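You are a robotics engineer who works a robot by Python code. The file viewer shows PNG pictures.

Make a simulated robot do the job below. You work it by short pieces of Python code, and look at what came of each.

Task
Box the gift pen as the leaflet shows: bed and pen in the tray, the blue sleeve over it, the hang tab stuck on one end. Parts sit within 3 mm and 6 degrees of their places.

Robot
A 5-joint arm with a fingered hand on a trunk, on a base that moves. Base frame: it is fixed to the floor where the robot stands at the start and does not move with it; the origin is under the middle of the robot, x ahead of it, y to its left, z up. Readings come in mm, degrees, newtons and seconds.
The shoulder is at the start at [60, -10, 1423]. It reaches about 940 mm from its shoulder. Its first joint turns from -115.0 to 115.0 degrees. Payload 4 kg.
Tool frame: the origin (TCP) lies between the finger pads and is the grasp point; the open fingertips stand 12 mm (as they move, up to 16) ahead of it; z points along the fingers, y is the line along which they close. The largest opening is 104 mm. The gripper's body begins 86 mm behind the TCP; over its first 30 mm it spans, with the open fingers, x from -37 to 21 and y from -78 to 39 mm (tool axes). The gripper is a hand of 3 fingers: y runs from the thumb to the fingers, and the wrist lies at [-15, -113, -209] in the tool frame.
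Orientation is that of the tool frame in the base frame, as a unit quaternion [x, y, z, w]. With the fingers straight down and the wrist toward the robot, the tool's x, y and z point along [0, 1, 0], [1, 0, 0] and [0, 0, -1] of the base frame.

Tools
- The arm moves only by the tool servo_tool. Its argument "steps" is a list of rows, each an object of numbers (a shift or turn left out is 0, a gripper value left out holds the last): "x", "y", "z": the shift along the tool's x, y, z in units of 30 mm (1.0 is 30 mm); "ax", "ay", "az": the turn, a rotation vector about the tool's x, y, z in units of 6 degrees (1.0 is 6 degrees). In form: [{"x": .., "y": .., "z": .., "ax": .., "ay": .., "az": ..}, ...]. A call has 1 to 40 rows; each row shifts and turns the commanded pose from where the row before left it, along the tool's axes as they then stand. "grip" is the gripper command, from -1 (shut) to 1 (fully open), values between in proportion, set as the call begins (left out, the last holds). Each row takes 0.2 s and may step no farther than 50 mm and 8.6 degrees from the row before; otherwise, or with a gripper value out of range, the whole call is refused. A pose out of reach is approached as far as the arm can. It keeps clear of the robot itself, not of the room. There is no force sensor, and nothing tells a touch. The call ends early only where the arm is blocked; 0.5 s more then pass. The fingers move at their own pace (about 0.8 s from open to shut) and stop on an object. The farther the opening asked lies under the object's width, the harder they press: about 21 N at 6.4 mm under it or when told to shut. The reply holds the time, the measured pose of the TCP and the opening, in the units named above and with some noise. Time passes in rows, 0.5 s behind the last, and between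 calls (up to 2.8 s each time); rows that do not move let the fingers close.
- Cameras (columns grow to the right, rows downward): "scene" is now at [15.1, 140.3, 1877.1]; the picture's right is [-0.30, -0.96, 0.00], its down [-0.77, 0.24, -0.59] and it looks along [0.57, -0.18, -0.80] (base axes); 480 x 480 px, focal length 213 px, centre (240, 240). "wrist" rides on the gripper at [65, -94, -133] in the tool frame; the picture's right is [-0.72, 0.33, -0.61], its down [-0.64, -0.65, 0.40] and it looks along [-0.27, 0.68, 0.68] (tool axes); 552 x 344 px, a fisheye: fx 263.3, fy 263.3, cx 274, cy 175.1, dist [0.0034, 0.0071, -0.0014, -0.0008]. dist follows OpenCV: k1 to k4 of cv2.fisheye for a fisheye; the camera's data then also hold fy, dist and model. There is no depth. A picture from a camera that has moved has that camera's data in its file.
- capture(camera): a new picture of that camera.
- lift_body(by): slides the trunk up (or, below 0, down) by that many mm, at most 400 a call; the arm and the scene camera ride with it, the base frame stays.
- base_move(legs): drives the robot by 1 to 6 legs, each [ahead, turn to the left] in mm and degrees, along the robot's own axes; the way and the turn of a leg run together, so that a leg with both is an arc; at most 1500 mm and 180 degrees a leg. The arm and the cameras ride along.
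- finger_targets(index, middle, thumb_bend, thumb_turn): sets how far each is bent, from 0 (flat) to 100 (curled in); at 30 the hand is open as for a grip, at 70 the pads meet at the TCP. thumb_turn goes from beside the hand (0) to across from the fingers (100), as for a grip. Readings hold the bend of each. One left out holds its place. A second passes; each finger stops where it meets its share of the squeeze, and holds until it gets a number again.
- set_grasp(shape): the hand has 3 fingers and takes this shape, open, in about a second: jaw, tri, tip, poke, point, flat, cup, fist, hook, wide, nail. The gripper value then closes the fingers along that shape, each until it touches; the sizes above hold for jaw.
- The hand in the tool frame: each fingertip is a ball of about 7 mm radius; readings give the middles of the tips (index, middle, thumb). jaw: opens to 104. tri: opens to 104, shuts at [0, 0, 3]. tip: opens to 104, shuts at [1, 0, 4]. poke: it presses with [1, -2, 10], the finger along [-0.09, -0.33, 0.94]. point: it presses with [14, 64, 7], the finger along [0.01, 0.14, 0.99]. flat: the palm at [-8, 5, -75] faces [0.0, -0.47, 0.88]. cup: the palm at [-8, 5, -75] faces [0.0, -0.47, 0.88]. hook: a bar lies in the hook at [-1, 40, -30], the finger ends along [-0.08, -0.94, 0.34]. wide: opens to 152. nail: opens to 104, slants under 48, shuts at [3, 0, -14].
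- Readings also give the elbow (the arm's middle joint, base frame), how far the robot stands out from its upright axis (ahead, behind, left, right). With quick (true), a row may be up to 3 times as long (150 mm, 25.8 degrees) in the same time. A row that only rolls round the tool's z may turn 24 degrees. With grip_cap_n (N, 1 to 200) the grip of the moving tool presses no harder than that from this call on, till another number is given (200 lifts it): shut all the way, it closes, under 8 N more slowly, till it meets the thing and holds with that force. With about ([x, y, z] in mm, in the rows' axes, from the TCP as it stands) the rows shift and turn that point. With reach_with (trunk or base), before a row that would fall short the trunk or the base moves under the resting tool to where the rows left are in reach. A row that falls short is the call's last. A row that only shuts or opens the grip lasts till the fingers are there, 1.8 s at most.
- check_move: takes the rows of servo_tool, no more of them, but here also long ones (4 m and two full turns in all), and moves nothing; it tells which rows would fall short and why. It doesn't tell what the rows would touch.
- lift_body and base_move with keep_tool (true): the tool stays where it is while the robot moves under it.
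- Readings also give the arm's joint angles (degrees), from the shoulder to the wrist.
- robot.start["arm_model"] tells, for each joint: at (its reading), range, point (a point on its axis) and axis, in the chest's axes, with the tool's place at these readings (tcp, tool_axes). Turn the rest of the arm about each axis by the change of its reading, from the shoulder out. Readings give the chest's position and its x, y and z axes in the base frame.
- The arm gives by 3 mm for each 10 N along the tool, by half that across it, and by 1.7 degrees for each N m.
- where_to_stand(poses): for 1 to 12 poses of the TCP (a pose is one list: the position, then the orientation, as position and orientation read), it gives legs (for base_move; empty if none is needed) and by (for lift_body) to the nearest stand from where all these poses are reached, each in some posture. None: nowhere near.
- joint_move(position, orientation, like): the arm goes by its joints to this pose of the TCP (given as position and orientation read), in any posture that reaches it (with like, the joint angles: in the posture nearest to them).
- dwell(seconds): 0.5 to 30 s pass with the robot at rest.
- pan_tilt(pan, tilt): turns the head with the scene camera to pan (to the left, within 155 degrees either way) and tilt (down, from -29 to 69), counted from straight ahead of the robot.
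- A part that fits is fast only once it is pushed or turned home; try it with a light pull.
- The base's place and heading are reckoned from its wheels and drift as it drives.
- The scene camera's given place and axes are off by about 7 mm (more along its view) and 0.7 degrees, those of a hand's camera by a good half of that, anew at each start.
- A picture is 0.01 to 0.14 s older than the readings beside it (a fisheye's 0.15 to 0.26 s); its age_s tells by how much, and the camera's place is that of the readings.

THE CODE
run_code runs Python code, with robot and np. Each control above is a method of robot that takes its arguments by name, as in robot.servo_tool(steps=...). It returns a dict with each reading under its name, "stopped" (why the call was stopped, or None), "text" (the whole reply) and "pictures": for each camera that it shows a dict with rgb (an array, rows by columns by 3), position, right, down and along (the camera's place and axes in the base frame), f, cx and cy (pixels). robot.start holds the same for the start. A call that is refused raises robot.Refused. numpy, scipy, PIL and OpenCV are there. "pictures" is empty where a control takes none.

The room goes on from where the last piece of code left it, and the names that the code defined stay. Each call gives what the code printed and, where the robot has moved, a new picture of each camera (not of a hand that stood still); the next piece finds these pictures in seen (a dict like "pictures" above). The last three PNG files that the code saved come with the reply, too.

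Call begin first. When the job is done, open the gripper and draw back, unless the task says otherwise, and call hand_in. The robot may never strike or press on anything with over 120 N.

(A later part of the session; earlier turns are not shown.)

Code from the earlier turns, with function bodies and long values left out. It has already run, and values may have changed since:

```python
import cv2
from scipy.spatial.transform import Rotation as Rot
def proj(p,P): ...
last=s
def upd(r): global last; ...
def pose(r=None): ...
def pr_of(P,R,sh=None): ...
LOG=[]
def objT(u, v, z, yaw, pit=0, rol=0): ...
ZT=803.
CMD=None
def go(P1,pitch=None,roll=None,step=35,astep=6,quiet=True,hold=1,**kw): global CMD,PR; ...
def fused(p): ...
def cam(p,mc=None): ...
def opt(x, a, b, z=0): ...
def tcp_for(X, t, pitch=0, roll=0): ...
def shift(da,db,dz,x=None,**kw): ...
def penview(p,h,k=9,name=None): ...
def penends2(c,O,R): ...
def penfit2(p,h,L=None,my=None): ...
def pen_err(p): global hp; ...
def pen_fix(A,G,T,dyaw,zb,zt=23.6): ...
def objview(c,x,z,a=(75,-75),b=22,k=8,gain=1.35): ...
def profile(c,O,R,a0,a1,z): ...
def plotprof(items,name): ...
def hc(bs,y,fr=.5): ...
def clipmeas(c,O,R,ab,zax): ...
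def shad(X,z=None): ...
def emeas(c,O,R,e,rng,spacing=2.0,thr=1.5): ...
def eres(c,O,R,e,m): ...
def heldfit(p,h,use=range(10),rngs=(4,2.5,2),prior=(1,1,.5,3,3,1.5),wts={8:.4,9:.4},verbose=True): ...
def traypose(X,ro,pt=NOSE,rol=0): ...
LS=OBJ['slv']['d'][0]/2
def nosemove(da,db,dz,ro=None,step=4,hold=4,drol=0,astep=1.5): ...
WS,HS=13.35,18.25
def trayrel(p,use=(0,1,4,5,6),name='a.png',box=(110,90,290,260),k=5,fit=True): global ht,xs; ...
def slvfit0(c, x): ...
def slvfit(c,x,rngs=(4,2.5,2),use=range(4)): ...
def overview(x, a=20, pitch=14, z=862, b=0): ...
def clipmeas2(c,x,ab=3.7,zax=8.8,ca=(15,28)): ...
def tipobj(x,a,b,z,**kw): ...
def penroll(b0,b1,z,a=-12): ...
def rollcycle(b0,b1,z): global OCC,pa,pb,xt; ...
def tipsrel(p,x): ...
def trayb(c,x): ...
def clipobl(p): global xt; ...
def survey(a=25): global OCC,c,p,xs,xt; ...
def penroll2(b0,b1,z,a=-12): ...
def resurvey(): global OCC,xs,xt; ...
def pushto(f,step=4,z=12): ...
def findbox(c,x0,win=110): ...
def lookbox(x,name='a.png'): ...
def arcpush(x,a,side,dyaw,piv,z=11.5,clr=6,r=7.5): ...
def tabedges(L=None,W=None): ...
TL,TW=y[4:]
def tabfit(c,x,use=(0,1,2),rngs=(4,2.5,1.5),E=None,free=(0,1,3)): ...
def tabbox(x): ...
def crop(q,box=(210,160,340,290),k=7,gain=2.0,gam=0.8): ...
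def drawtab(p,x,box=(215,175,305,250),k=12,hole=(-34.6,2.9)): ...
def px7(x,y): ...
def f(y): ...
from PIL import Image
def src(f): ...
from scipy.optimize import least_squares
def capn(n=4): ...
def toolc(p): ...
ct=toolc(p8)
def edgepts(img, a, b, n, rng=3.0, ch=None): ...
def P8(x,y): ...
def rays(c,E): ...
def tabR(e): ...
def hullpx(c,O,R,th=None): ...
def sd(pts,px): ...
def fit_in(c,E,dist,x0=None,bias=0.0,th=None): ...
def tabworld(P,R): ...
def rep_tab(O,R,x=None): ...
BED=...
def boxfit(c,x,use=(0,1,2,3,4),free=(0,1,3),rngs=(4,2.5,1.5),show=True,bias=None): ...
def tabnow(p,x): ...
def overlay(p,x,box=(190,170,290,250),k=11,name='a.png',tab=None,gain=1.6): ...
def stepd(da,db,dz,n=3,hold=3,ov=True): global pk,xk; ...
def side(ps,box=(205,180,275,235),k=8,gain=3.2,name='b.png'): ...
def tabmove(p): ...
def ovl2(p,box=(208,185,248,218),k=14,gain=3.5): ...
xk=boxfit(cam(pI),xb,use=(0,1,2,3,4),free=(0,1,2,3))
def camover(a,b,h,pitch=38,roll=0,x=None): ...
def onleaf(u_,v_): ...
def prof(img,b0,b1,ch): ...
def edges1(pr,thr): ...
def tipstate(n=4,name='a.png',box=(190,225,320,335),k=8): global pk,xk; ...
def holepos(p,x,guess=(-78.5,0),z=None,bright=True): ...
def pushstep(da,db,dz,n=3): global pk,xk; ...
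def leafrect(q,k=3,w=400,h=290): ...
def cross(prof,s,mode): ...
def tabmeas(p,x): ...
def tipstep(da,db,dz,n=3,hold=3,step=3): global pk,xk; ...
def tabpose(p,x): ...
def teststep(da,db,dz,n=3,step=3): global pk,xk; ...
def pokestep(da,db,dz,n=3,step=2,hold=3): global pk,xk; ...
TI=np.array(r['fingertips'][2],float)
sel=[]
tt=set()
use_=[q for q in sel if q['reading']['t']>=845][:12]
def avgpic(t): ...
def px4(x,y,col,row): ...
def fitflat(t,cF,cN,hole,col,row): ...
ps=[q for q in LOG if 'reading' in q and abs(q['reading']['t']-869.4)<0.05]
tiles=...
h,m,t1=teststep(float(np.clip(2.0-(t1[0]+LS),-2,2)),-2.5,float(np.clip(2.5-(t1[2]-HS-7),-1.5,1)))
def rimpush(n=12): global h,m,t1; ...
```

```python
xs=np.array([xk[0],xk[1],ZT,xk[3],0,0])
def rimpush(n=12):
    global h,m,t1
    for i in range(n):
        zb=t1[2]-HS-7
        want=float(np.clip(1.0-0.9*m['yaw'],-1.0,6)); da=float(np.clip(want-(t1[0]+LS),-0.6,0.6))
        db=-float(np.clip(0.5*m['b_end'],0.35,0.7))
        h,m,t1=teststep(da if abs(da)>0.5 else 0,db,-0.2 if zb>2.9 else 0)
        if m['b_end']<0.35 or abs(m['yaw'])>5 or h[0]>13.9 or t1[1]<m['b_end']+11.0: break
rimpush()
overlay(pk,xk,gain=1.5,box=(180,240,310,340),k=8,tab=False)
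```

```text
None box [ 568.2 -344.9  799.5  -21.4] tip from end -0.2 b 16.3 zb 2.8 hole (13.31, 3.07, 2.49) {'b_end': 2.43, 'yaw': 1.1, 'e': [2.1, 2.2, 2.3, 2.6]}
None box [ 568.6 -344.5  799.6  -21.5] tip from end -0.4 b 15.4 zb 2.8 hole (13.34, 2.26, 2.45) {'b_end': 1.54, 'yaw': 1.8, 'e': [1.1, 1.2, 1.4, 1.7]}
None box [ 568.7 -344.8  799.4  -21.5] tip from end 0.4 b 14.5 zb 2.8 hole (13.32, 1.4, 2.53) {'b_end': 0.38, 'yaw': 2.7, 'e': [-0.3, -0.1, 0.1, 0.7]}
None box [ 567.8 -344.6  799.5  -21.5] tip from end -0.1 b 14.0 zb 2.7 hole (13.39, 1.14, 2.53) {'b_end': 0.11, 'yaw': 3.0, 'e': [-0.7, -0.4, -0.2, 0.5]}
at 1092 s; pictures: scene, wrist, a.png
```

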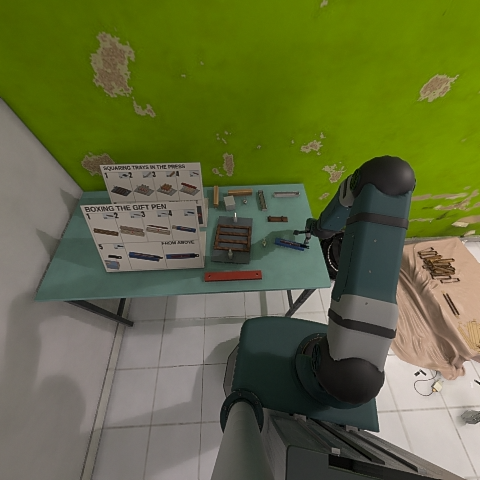

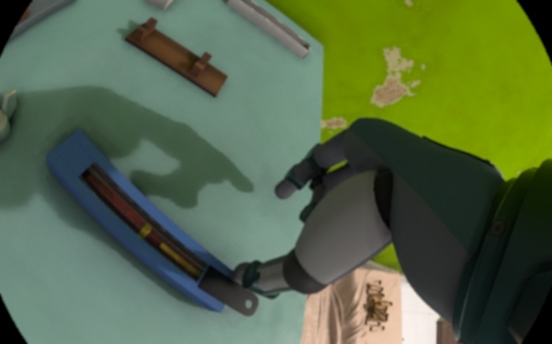

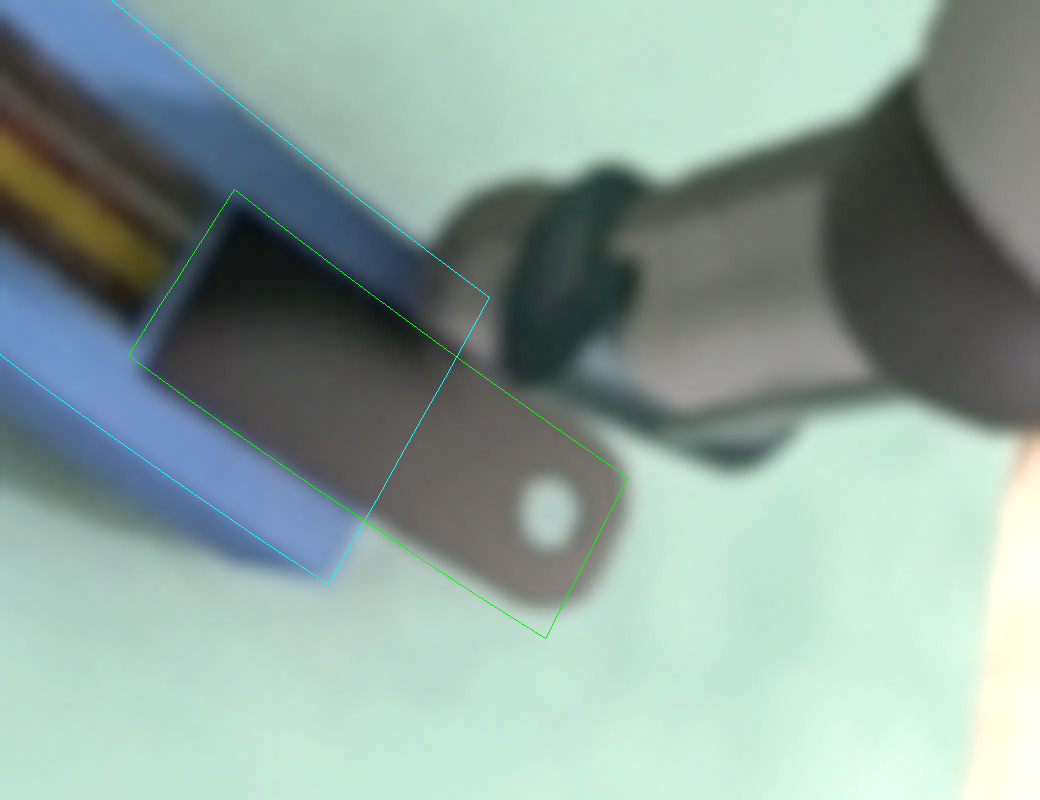

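```python
pushstep.h=13.4
r=shift(0,6,0.5,x=xs,step=2,hold=0); r=shift(-11.5,0,0,x=xs,step=4,hold=0)
h,m,t1=teststep(0,0,-7.8)
h,m,t1=teststep(0,float(np.clip(18.2-t1[1],-2,0)),0)
for i in range(9):
    if m['yaw']<0.9: break
    h,m,t1=teststep(0,-0.35,0)
overlay(pk,xk,gain=1.5,box=(170,235,300,335),k=8,tab=False)
```

```text
None box [ 568.5 -345.1  799.3  -21.2] tip from end -10.8 b 19.7 zb -4.1 hole (13.54, 1.05, 2.58) {'b_end': 0.12, 'yaw': 2.9, 'e': [-0.6, -0.4, -0.1, 0.5]}
None box [ 568.7 -345.   799.4  -21.3] tip from end -11.0 b 18.4 zb -4.2 hole (13.6, 1.15, 2.55) {'b_end': 0.15, 'yaw': 2.8, 'e': [-0.6, -0.4, -0.1, 0.5]}
None box [ 569.2 -345.   799.4  -21.3] tip from end -11.2 b 17.4 zb -4.3 hole (13.53, 0.69, 2.6) {'b_end': -0.17, 'yaw': 2.2, 'e': [-0.8, -0.6, -0.4, 0.1]}
None box [ 568.7 -345.   799.4  -21.3] tip from end -11.0 b 17.9 zb -4.4 hole (13.67, 0.66, 2.61) {'b_end': -0.16, 'yaw': 2.0, 'e': [-0.7, -0.5, -0.3, 0.1]}
None box [ 568.3 -344.7  798.9  -21.3] tip from end -11.2 b 17.0 zb -5.5 hole (13.49, 0.2, 2.57) {'b_end': -0.46, 'yaw': 1.5, 'e': [-0.9, -0.7, -0.6, -0.3]}
None box [ 568.7 -345.1  799.2  -21.3] tip from end -11.1 b 17.0 zb -4.3 hole (13.71, 0.21, 2.61) {'b_end': -0.5, 'yaw': 1.7, 'e': [-0.9, -0.8, -0.6, -0.3]}
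None box [ 568.7 -345.1  799.3  -21.4] tip from end -11.1 b 17.0 zb -4.5 hole (13.77, 0.21, 2.59) {'b_end': -0.5, 'yaw': 1.7, 'e': [-0.9, -0.8, -0.7, -0.3]}
None box [ 568.7 -345.1  799.3  -21.3] tip from end -11.1 b 17.1 zb -4.5 hole (13.75, 0.23, 2.59) {'b_end': -0.49, 'yaw': 1.5, 'e': [-0.9, -0.8, -0.6, -0.3]}
None box [ 568.4 -344.6  798.9  -21.4] tip from end -11.3 b 16.2 zb -4.7 hole (13.64, -0.97, 2.58) {'b_end': -1.3, 'yaw': 0.1, 'e': [-1.3, -1.3, -1.3, -1.3]}
at 1104 s; pictures: scene, wrist, a.png
```

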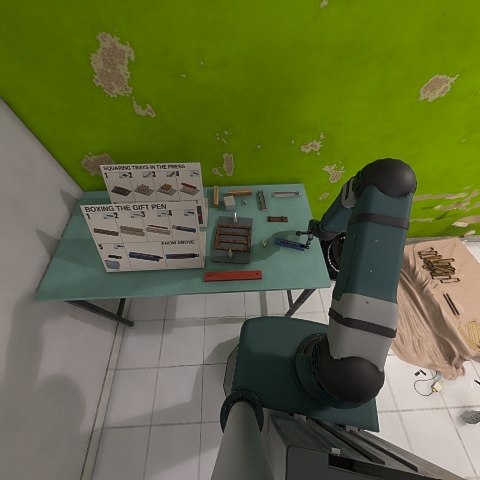

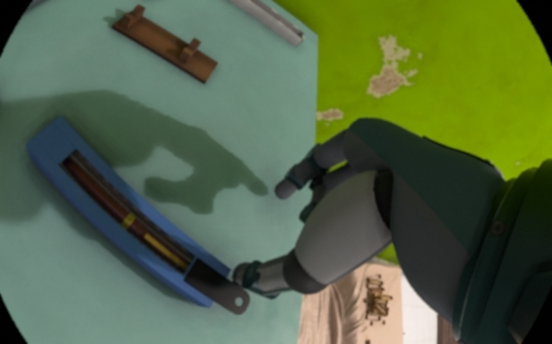

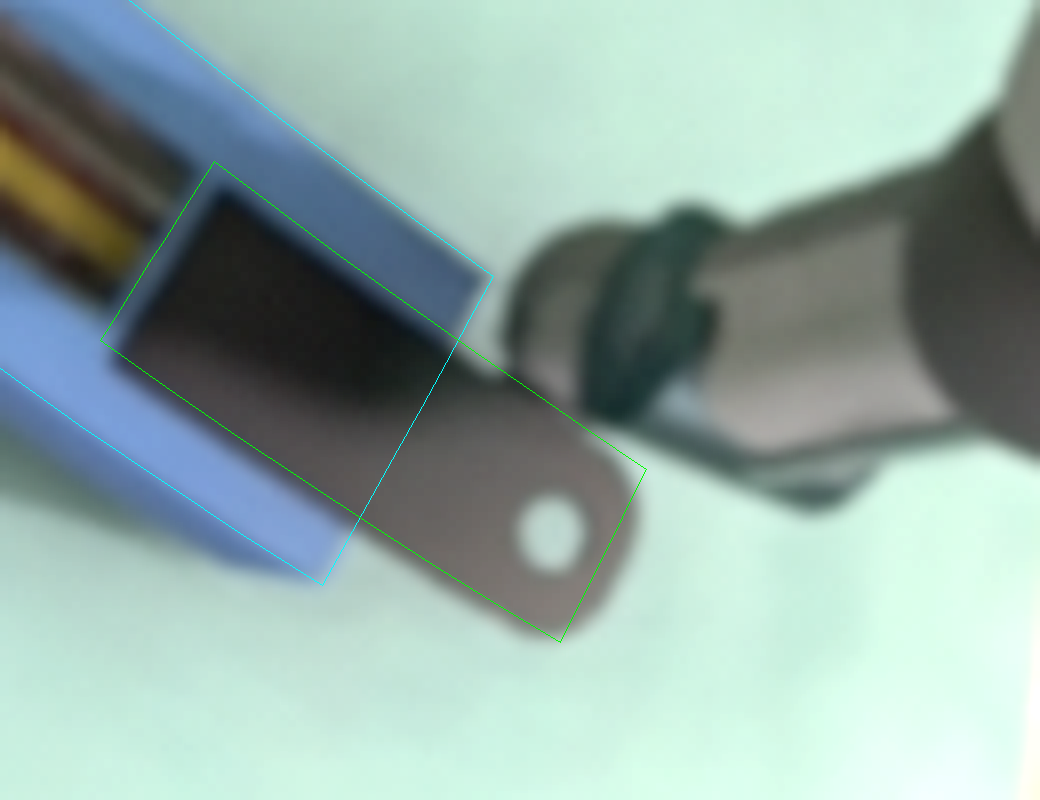

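```python
xs=np.array([xk[0],xk[1],ZT,xk[3],0,0])
r=shift(0,5,0,x=xs,step=2,hold=0); r=shift(0,0,16,x=xs,step=6,hold=0,grip_cap_n=200)
r=shift(24.5,-24,0,x=xs,step=8,hold=0)
def meas2(n=3):
    global pk,xk
    pk=capn(n); c_=cam(pk); xk=boxfit(c_,xk,use=(0,1,3,4,5),free=(0,1,2,3),show=False,rngs=(3,2,1.5))
    Pf,Rf=fused(pk); Ob,Rb=objT(*xk); F_=np.array(last['fingertips'][2]); t1=Rb.T@(Pf+Rf@TI-Ob)*[1,-1,1]
    Pr,Rr=pose(); m={k:float(v) for k,v in tabmeas(pk,xk).items()}
    print('box',xk[:4].round(1),'tip',round(t1[0]+LS,1),round(t1[1],1),'zb',round(t1[2]-7-HS,2),'read-cmd z',round(Pr[2]-CMD[0][2],1),F_,m)
    return m,t1
r=shift(1,1,-4,x=xs,step=3,hold=3); m,t1=meas2()
r=shift(float(np.clip(13.5-(t1[0]+LS),-2,2)),float(np.clip(-1-t1[1],-2,2)),float(np.clip(4.5-(t1[2]-7-HS),-4,0)),x=xs,step=2,hold=3); m,t1=meas2()
def trunk(by):
    global CMD
    z0=last['chest position'][2]; r=upd(robot.lift_body(by=by)); CMD=(CMD[0]+[0,0,by],CMD[1])
    r=upd(robot.dwell(seconds=0.6)); print('trunk',round(r['chest position'][2]-z0,2),r['stopped'],end=' ')
trunk(-1); m,t1=meas2()
overlay(pk,xk,gain=1.5,box=(190,225,320,335),k=8,tab=False)
```

```text
box [ 569.  -344.4  799.   -21.2] tip 12.2 -1.5 zb 7.62 read-cmd z -1.5 [ -0.4 -37.8   3.1] {'b_in': -1.25, 'b_out': 3.5, 'overhang': 20.55, 'end': -0.16}
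box [ 568.4 -344.4  799.2  -21.3] tip 13.8 -0.7 zb 4.62 read-cmd z -0.8 [ -0.4 -37.8   3.1] {'b_in': -1.4, 'b_out': -2.03, 'overhang': 20.22, 'end': -0.44}
trunk 0.0 None box [ 568.3 -344.4  799.5  -21.3] tip 13.9 -0.7 zb 3.64 read-cmd z -1.5 [ -0.4 -37.8   3.1] {'b_in': -1.51, 'b_out': -1.76, 'overhang': 20.91, 'end': -0.35}
at 1115 s; pictures: scene, wrist, a.png
```

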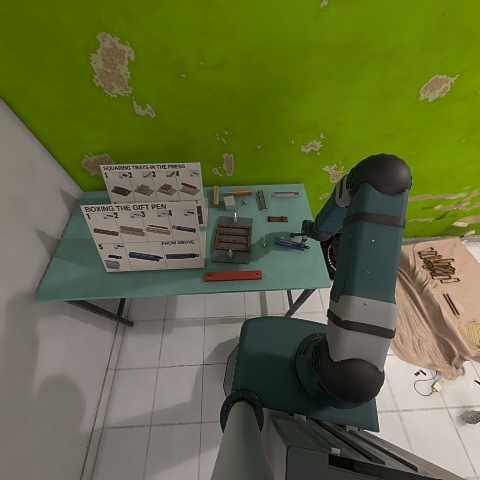

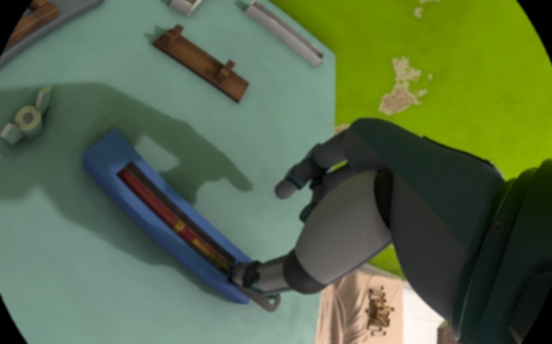

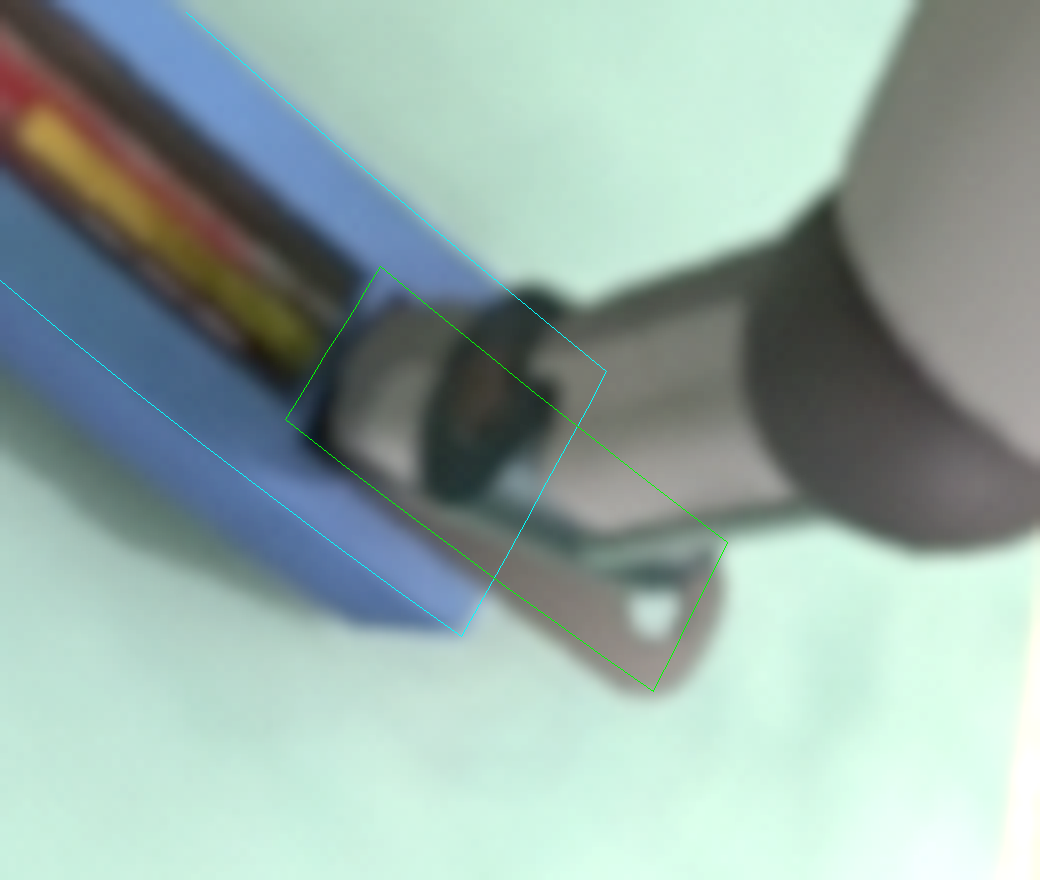

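```python
trunk(-1.3); m,t1=meas2()
for i in range(5):
    eb=(m['b_in']+m['b_out'])/2+0.45
    if eb>-0.3: break
    r=shift(0.25,0.6,0,x=xs,hold=3); m,t1=meas2()
overlay(pk,xk,gain=1.5,box=(190,225,320,335),k=8,tab=False)
```

```text
trunk 0.0 None box [ 568.6 -344.7  799.5  -21.3] tip 14.1 -0.7 zb 3.29 read-cmd z -0.6 [ -0.4 -37.8   3.1] {'b_in': -1.62, 'b_out': -1.9, 'overhang': 20.67, 'end': -0.41}
box [ 568.6 -344.8  799.5  -21.3] tip 14.3 -0.7 zb 3.31 read-cmd z -0.7 [ -0.4 -37.8   3.1] {'b_in': -1.71, 'b_out': -1.9, 'overhang': 20.77, 'end': -0.33}
box [ 568.3 -344.5  799.5  -21.3] tip 14.3 0.4 zb 2.99 read-cmd z -0.5 [  0.3 -39.3   2.9] {'b_in': -1.8, 'b_out': -2.02, 'overhang': 20.59, 'end': -0.39}
box [ 568.9 -344.3  799.3  -21.3] tip 14.4 -0.3 zb 3.21 read-cmd z -0.5 [ -0.6 -38.2   3.1] {'b_in': -1.67, 'b_out': -1.93, 'overhang': 20.81, 'end': -0.26}
box [ 569.  -344.4  799.9  -21.3] tip 15.0 0.1 zb 2.99 read-cmd z -0.3 [ -0.6 -38.2   3.1] {'b_in': -1.48, 'b_out': -1.78, 'overhang': 20.54, 'end': -0.48}
box [ 569.  -344.4  800.   -21.3] tip 14.6 0.7 zb 3.21 read-cmd z 0.9 [ -0.1 -37.6   3.9] {'b_in': -1.36, 'b_out': -1.78, 'overhang': 20.74, 'end': -0.27}
at 1121 s; pictures: scene, wrist, a.png
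```

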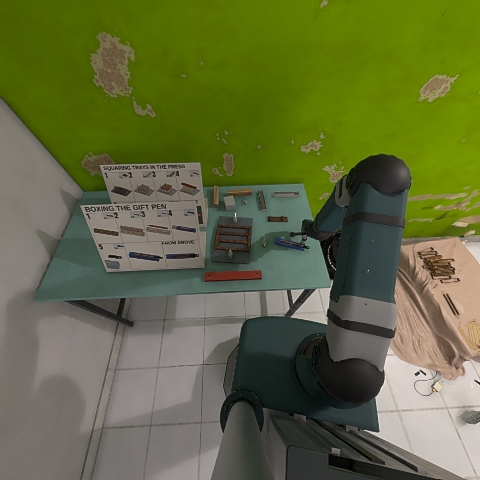

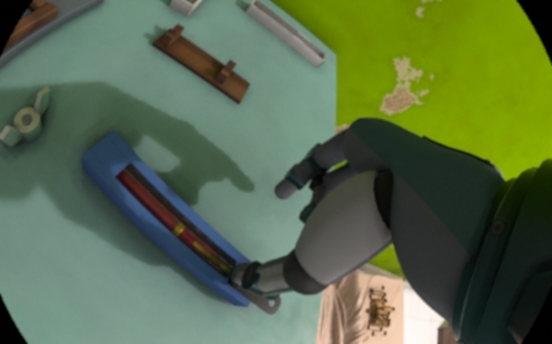

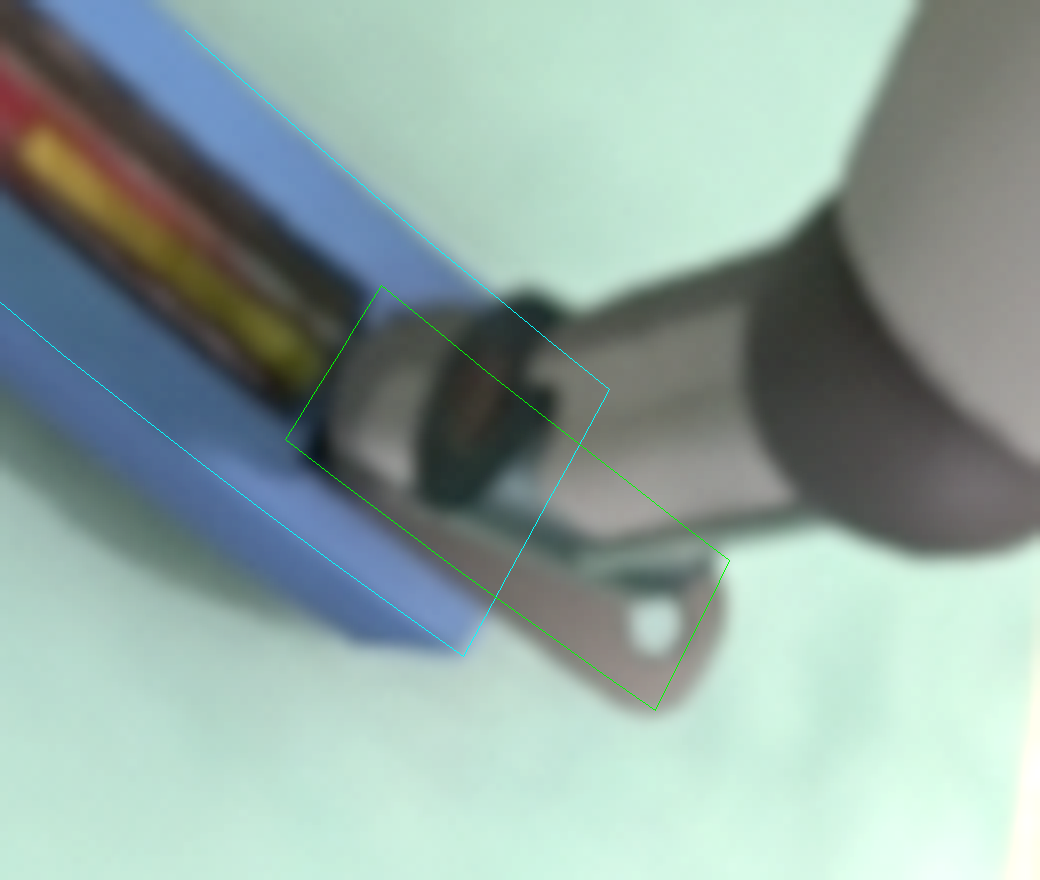

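```python
for i in range(6):
    eb=(m['b_in']+m['b_out'])/2+0.45
    if eb>-0.35: break
    r=shift(0.25,0.6,0,x=xs,hold=3); m,t1=meas2()
r=shift(-0.5,-1.5,0,x=xs,hold=3); m,t1=meas2()
for i in range(3):
    trunk(-2.3); m,t1=meas2()
r=upd(robot.dwell(seconds=6)); print(r['chest position'])
overlay(pk,xk,gain=1.5,box=(190,225,320,335),k=8,tab=False)
```

```text
box [ 568.7 -344.3  799.   -21.3] tip 15.0 1.8 zb 2.92 read-cmd z -0.4 [  1.4 -36.7   3.4] {'b_in': -0.97, 'b_out': -1.49, 'overhang': 20.51, 'end': -0.33}
box [ 568.8 -344.1  798.9  -21.3] tip 14.4 3.4 zb 2.92 read-cmd z -0.9 [  2.1 -37.5   3. ] {'b_in': -1.02, 'b_out': -1.52, 'overhang': 20.16, 'end': -0.37}
box [ 568.9 -344.7  799.6  -21.3] tip 14.5 3.2 zb 2.88 read-cmd z -0.4 [  2.1 -37.5   3. ] {'b_in': -0.9, 'b_out': -1.36, 'overhang': 20.29, 'end': -0.36}
box [ 568.7 -344.2  799.7  -21.2] tip 14.9 3.8 zb 2.76 read-cmd z 0.4 [  0.8 -38.2   3.1] {'b_in': -0.81, 'b_out': -1.31, 'overhang': 20.26, 'end': -0.4}
box [ 568.7 -343.8  799.3  -21.2] tip 15.7 4.1 zb 2.64 read-cmd z -0.7 [  1.4 -36.8   2.8] {'b_in': -0.44, 'b_out': -0.76, 'overhang': 19.57, 'end': -0.3}
box [ 569.2 -344.3  799.5  -21.2] tip 15.6 3.6 zb 2.67 read-cmd z -0.7 [  1.4 -36.8   2.8] {'b_in': -0.53, 'b_out': -0.85, 'overhang': 19.53, 'end': -0.36}
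trunk -4.7 None box [ 568.3 -344.1  798.9  -21.3] tip 15.9 3.7 zb 2.37 read-cmd z 0.9 [  0.2 -38.7   3.1] {'b_in': -0.89, 'b_out': -1.18, 'overhang': 19.8, 'end': -0.37}
trunk -3.1 None box [ 568.5 -344.   798.5  -21.4] tip 16.3 4.2 zb 2.39 read-cmd z 3.2 [  0.2 -38.7   3.1] {'b_in': -1.23, 'b_out': -1.54, 'overhang': 19.67, 'end': -0.47}
trunk -1.9 None box [ 568.1 -344.   798.6  -21.4] tip 16.0 4.2 zb 2.55 read-cmd z 5.3 [  0.2 -38.7   3.1] {'b_in': -1.34, 'b_out': -1.55, 'overhang': 20.14, 'end': -0.2}
[148.7, -207.5, 1194.0]
at 1138 s; pictures: scene, wrist, a.png
```

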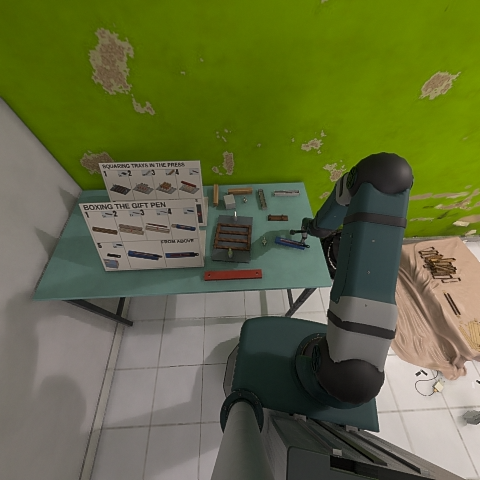

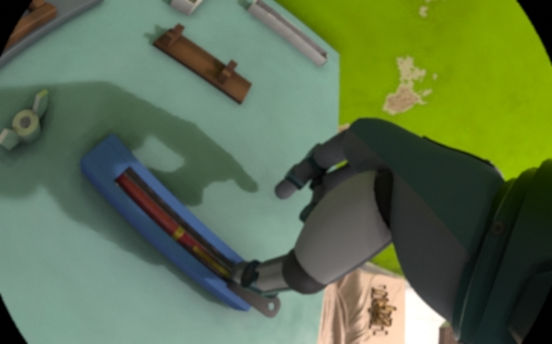

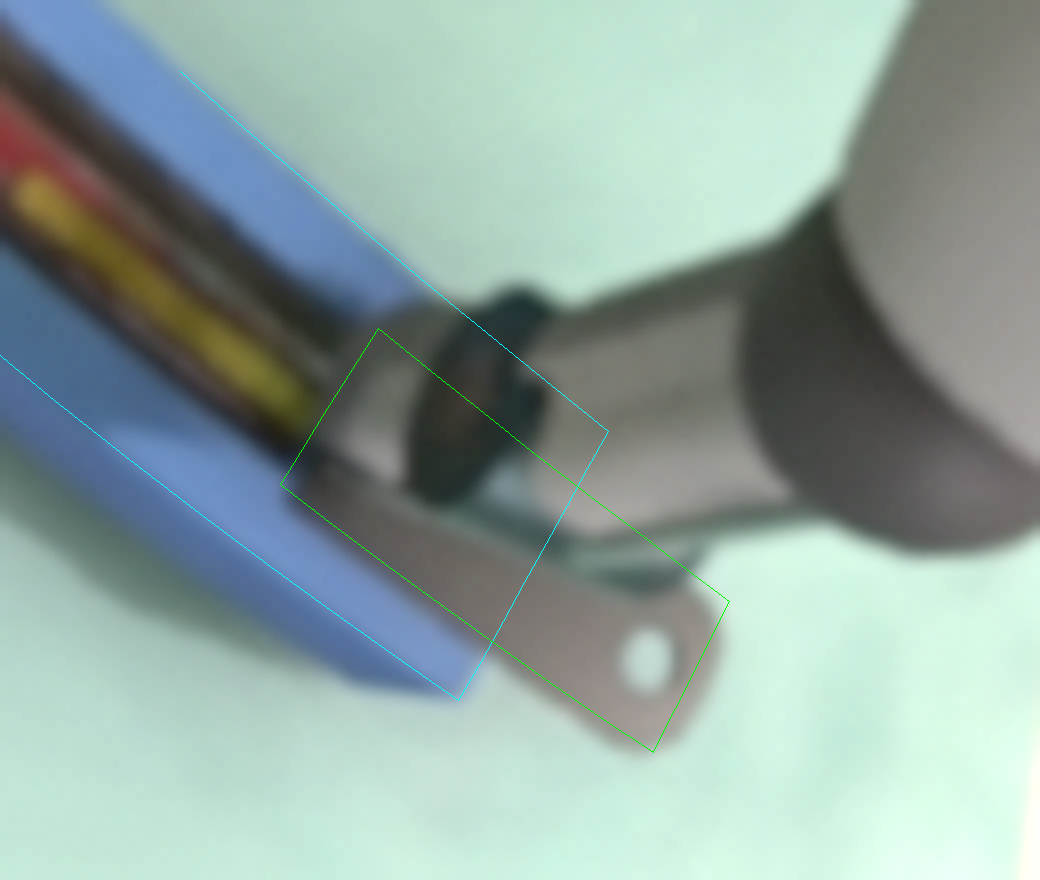

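```python
for by in (3,3,2,2):
    trunk(by); m,t1=meas2()
trunk(9.2-10+10); m,t1=meas2()
pushstep.h=13.4
r=shift(0,0,3,x=xs,hold=0)
r=shift(-27.5,-28,0,x=xs,step=8,hold=0)
h,m,t1=teststep(0,0,-8)
overlay(pk,xk,gain=1.5,box=(170,190,300,300),k=8,tab=False)
```

```text
trunk 3.4 None box [ 567.8 -344.7  799.2  -21.4] tip 16.0 3.7 zb 2.39 read-cmd z 2.1 [  1.1 -39.    4. ] {'b_in': -1.12, 'b_out': -1.42, 'overhang': 19.65, 'end': -0.36}
trunk 3.4 None box [ 568.5 -344.7  798.9  -21.3] tip 16.0 3.3 zb 3.22 read-cmd z -0.3 [  2.  -35.8   2.9] {'b_in': -0.6, 'b_out': -0.89, 'overhang': 19.16, 'end': -0.42}
trunk 0.0 None box [ 568.1 -344.9  799.3  -21.3] tip 15.3 3.0 zb 3.05 read-cmd z -1.7 [  0.8 -38.1   2.5] {'b_in': -1.41, 'b_out': -1.78, 'overhang': 19.93, 'end': -0.25}
trunk 2.7 None box [ 569.  -343.7  799.2  -21.2] tip 15.4 3.0 zb 4.95 read-cmd z -1.8 [  0.4 -38.    3.2] {'b_in': -1.32, 'b_out': -2.14, 'overhang': 19.56, 'end': -0.3}
trunk 9.1 None box [ 568.3 -344.6  799.1  -21.3] tip 15.6 3.3 zb 13.77 read-cmd z -2.5 [  0.4 -38.    3.2] {'b_in': -1.25, 'b_out': -1.91, 'overhang': 19.4, 'end': -0.33}
None box [ 568.6 -344.4  799.5  -21.2] tip from end -9.8 b -24.8 zb 9.1 hole (13.26, -1.74, 2.58) {'b_end': -1.82, 'yaw': -1.9, 'e': [-1.3, -1.5, -1.7, -2.0]}
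at 1151 s; pictures: scene, wrist, a.png
```

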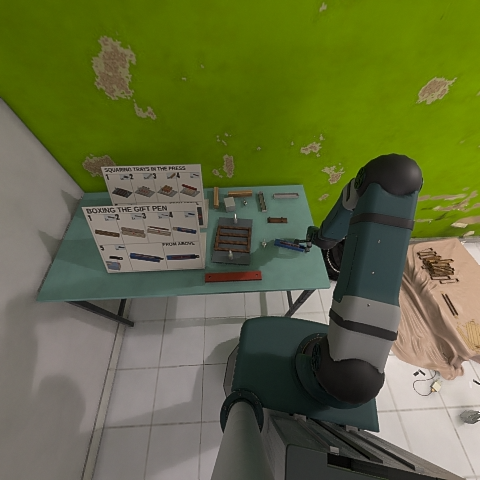

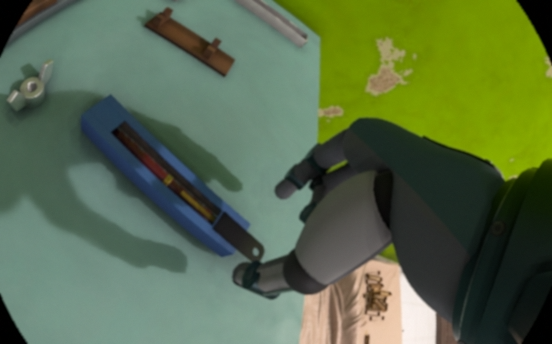

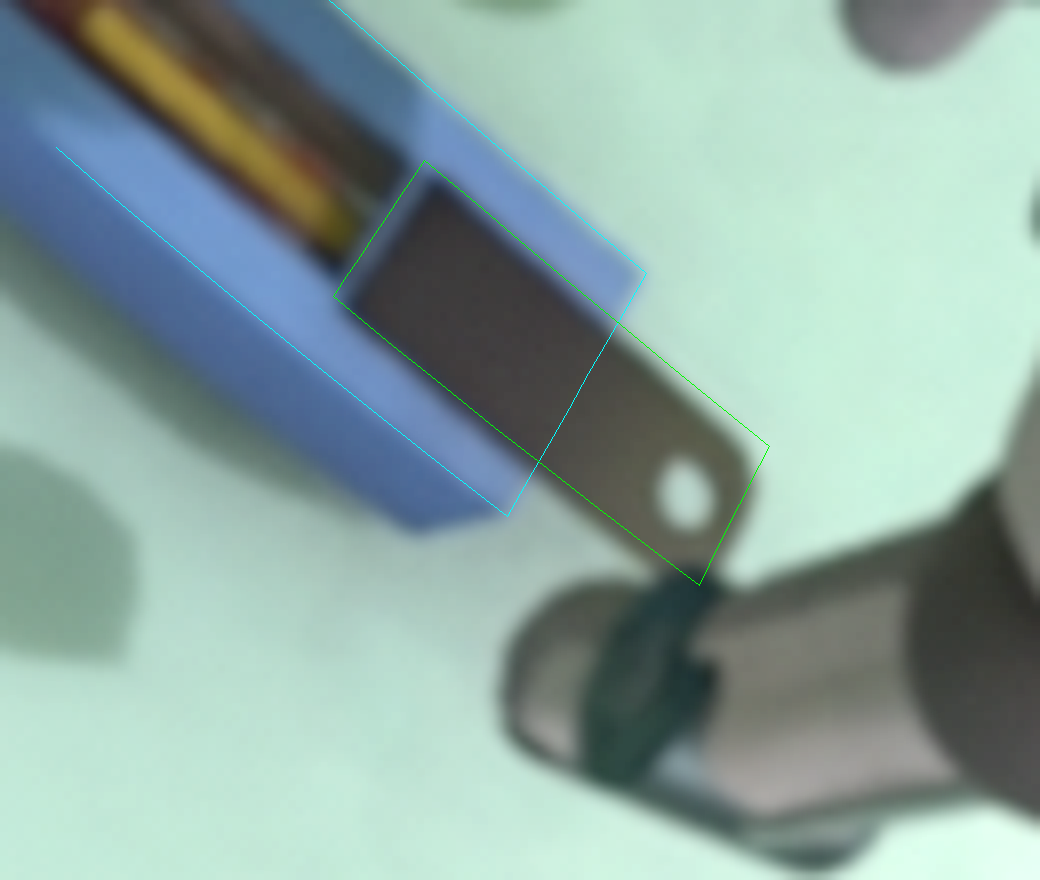

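```python
h,m,t1=teststep(-1,2,-7); h,m,t1=teststep(0,1,-7)
y0=xk[3]
for i in range(14):
    h,m,t1=teststep(0,0.9 if t1[1]<-19.5 else 0.45,0)
    if h[1]>-0.6 or abs(xk[3]-y0)>1.2: break
overlay(pk,xk,gain=1.5,box=(170,200,300,310),k=8,tab=False)
```

```text
None box [ 568.8 -344.5  799.7  -21.3] tip from end -10.6 b -22.6 zb 2.0 hole (13.37, -1.74, 2.57) {'b_end': -1.77, 'yaw': -1.8, 'e': [-1.2, -1.5, -1.7, -1.9]}
None box [ 568.3 -344.4  799.3  -21.3] tip from end -10.9 b -21.4 zb -5.3 hole (13.2, -1.67, 2.55) {'b_end': -1.72, 'yaw': -1.5, 'e': [-1.3, -1.5, -1.6, -1.9]}
None box [ 568.5 -344.3  799.   -21.3] tip from end -11.1 b -21.5 zb -5.1 hole (13.54, -1.7, 2.57) {'b_end': -1.73, 'yaw': -1.6, 'e': [-1.3, -1.4, -1.6, -1.9]}
None box [ 568.7 -344.7  799.5  -21.3] tip from end -11.5 b -20.2 zb -5.4 hole (13.26, -1.63, 2.59) {'b_end': -1.76, 'yaw': -1.8, 'e': [-1.3, -1.5, -1.6, -1.9]}
None box [ 568.5 -344.3  799.3  -21.3] tip from end -11.2 b -19.2 zb -5.4 hole (13.43, -1.64, 2.53) {'b_end': -1.71, 'yaw': -1.5, 'e': [-1.3, -1.4, -1.6, -1.9]}
None box [ 568.4 -344.4  799.6  -21.3] tip from end -11.0 b -19.1 zb -5.7 hole (13.16, -1.66, 2.53) {'b_end': -1.72, 'yaw': -1.4, 'e': [-1.3, -1.5, -1.6, -1.9]}
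None box [ 568.5 -344.3  799.4  -21.3] tip from end -11.2 b -19.2 zb -5.5 hole (13.37, -1.67, 2.53) {'b_end': -1.72, 'yaw': -1.5, 'e': [-1.3, -1.5, -1.6, -1.9]}
None box [ 568.1 -344.9  799.   -21.3] tip from end -10.7 b -18.1 zb -4.6 hole (13.2, -1.63, 2.59) {'b_end': -1.61, 'yaw': -1.1, 'e': [-1.2, -1.4, -1.6, -1.7]}
None box [ 568.1 -344.9  798.9  -21.3] tip from end -10.8 b -18.2 zb -4.5 hole (13.27, -1.66, 2.58) {'b_end': -1.61, 'yaw': -1.1, 'e': [-1.2, -1.4, -1.6, -1.7]}
None box [ 568.5 -344.5  799.2  -21.3] tip from end -10.8 b -17.4 zb -5.1 hole (13.31, -1.4, 2.59) {'b_end': -1.47, 'yaw': -0.8, 'e': [-1.2, -1.3, -1.5, -1.5]}
None box [ 568.5 -344.4  799.2  -21.3] tip from end -10.9 b -17.4 zb -5.1 hole (13.46, -1.48, 2.56) {'b_end': -1.47, 'yaw': -0.6, 'e': [-1.3, -1.3, -1.6, -1.5]}
None box [ 568.6 -344.5  799.3  -21.3] tip from end -10.5 b -16.3 zb -5.3 hole (13.32, -0.95, 2.55) {'b_end': -1.33, 'yaw': 1.0, 'e': [-1.6, -1.5, -1.5, -1.2]}
None box [ 568.5 -344.1  799.5  -21.3] tip from end -11.3 b -16.1 zb -5.3 hole (13.83, -0.27, 2.63) {'b_end': -1.36, 'yaw': 2.9, 'e': [-2.1, -1.9, -1.7, -1.0]}
at 1169 s; pictures: scene, wrist, a.png
```

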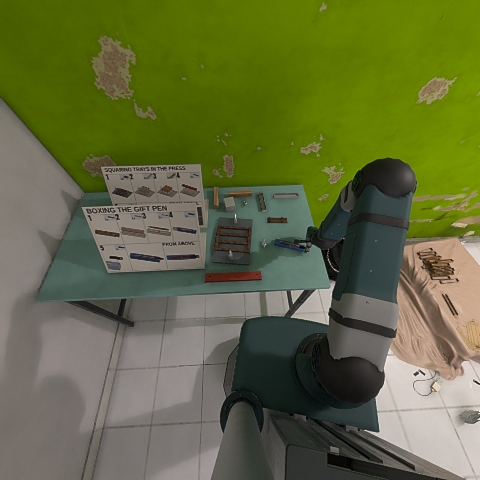

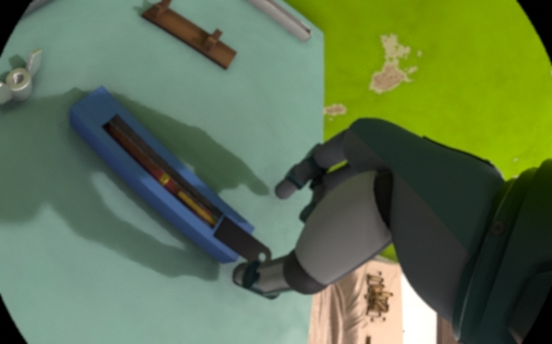

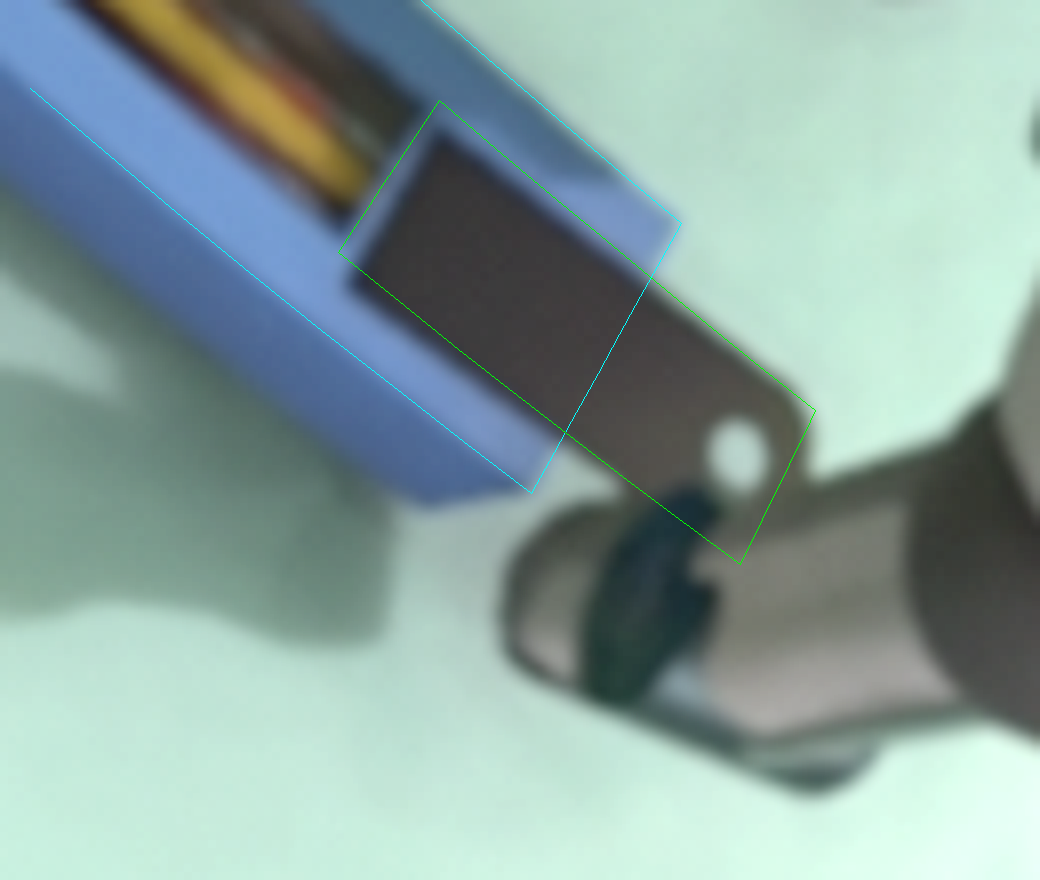

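```python
r=shift(0,-5,0,x=xs,step=2,hold=0); r=shift(0,0,22,x=xs,step=6,hold=0)
r=shift(-25,0,22,x=xs,step=10,hold=0)
xs=np.array([xk[0],xk[1],ZT,xk[3],0,0])
print('chest',last['chest position'])
PC=np.array([0.5,-0.8,3.3])
r=go(tcp_for(opt(xs,-LS-35,6,HS+40),PC,52,0),52,0,step=12,astep=4,hold=2,grip=-0.58,grip_cap_n=20)
r=upd(robot.dwell(seconds=1)); print(r['finger_gap'],r['bend'],r['fingertips'])
r=go(tcp_for(opt(xs,-LS-12,7,HS+22),PC,52,0),52,0,step=8,hold=4)
def pinchstate(n=4,box=(190,150,320,270),fit=(0,1,2,3),use=(1,2,3,4,5,7)):
    global pk,xk
    pk=capn(n); c_=cam(pk); xk=boxfit(c_,xk,use=use,free=fit,show=False,rngs=(4,2,1.5))
    Pf,Rf=fused(pk); Ob,Rb=objT(*xk); F_=last['fingertips']
    out=[Rb.T@(Pf+Rf@np.array(t)-Ob)*[1,-1,1]+[LS,0,-HS] for t in (F_[0],F_[2],PC)]
    print('box',xk[:4].round(1),'index',out[0].round(1),'thumb',out[1].round(1),'pinch',out[2].round(1),'gap',last['finger_gap'],'tcp z',round(Pf[2]-ZT,1))
    overlay(pk,xk,gain=1.7,box=box,k=8,tab=False); return out
BED.append(((58,13.35,HS),(-64,13.35,HS),(0,1,0),(0,-1,1),0))
BED.append(((58,-13.35,0),(-62,-13.35,0),(0,0,-1),(0,-1,1),0))
USEH=(8,2,3,4,7)
o=pinchstate(use=USEH); boxfit(cam(pk),xk,use=USEH,free=(0,1,2,3))
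```

```text
chest [150.5, -207.9, 1212.6]
19.3 [61.0, 93.0, 62.0, 100.0] [[0.4, 18.2, 4.6], [-9.3, -3.3, -47.1], [-1.3, -18.8, 3.4]]
box [ 568.1 -343.9  799.9  -21.1] index [-9.7 17.8  3.9] thumb [-11.9  -4.   33.8] pinch [-9.9  7.1 19.7] gap 19.3 tcp z 39.4
box [ 568.07 -343.86  799.93  -21.11    0.      0.  ] {0: (83, -0.97), 1: (113, -0.58), 2: (6, 0.2), 3: (4, -0.26), 4: (20, -0.0), 5: (48, 0.23), 6: (3, -0.46), 7: (110, -0.05), 8: (70, -0.12)}
at 1178 s; pictures: scene, wrist, a.png
```

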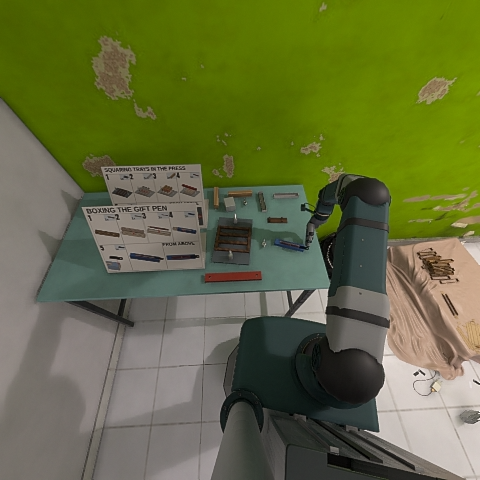

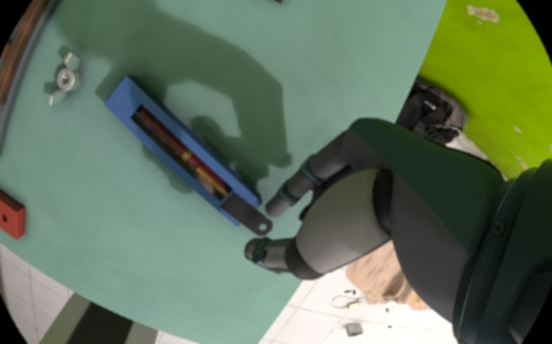

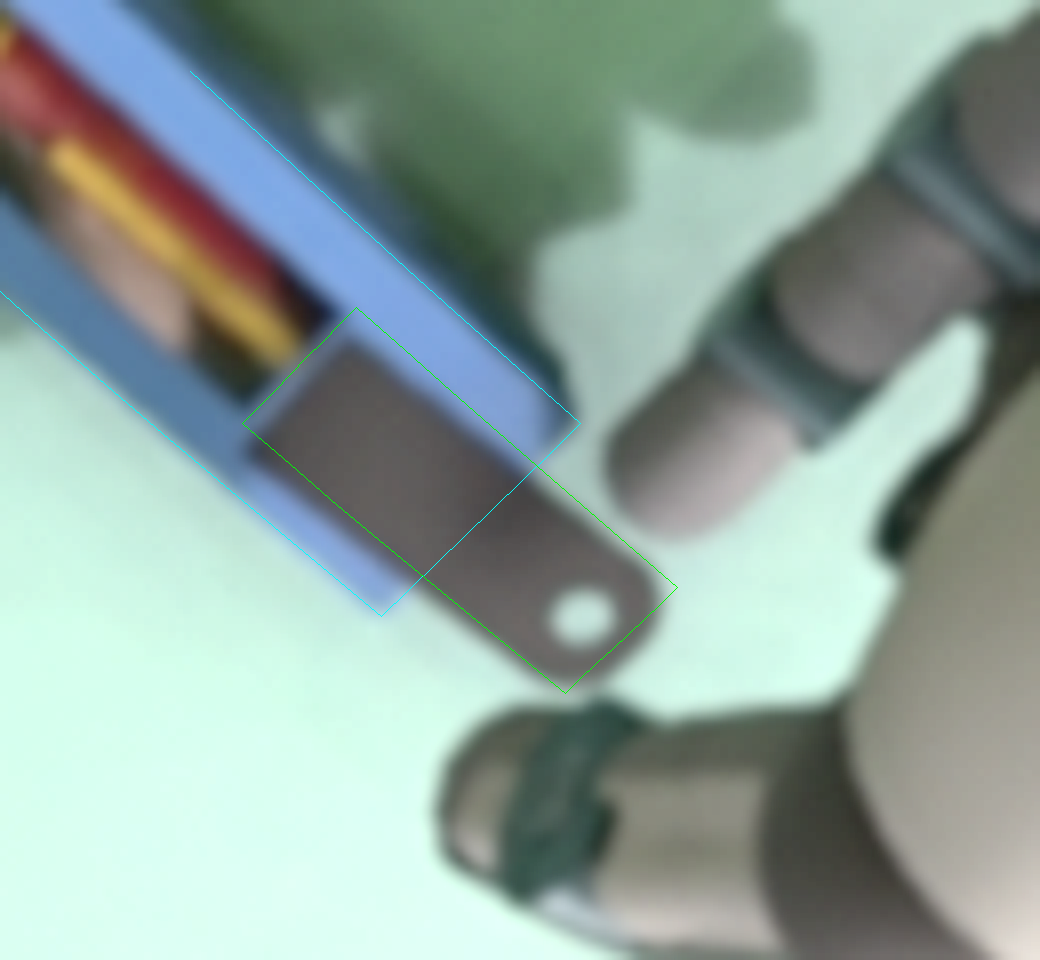

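```python
r=shift(-2,0.5,-7,x=xs,step=3,hold=3); o=pinchstate(use=USEH)
r=shift(float(np.clip(-11.3-o[0][0],-1.5,1.5)),0,float(np.clip(-8.6-o[0][2],-7,0)),x=xs,step=2,hold=3); o=pinchstate(use=USEH)
r=shift(0,-5,0,x=xs,step=2,hold=3); o=pinchstate(use=USEH)
```

```text
box [ 568.2 -344.4  799.9  -21.2] index [-11.6  18.3  -2.9] thumb [-13.9  -3.5  27. ] pinch [-11.8   7.6  12.9] gap 19.3 tcp z 32.6
box [ 567.7 -344.3  800.   -21.2] index [-11.3  18.8  -8.9] thumb [-13.5  -2.9  21.1] pinch [-11.4   8.2   6.9] gap 19.3 tcp z 26.7
box [ 567.2 -344.3  799.7  -21.1] index [-11.4  13.8  -7.9] thumb [-13.6  -7.9  22. ] pinch [-11.5   3.2   7.9] gap 19.3 tcp z 27.4
at 1182 s; pictures: scene, wrist, a.png
```

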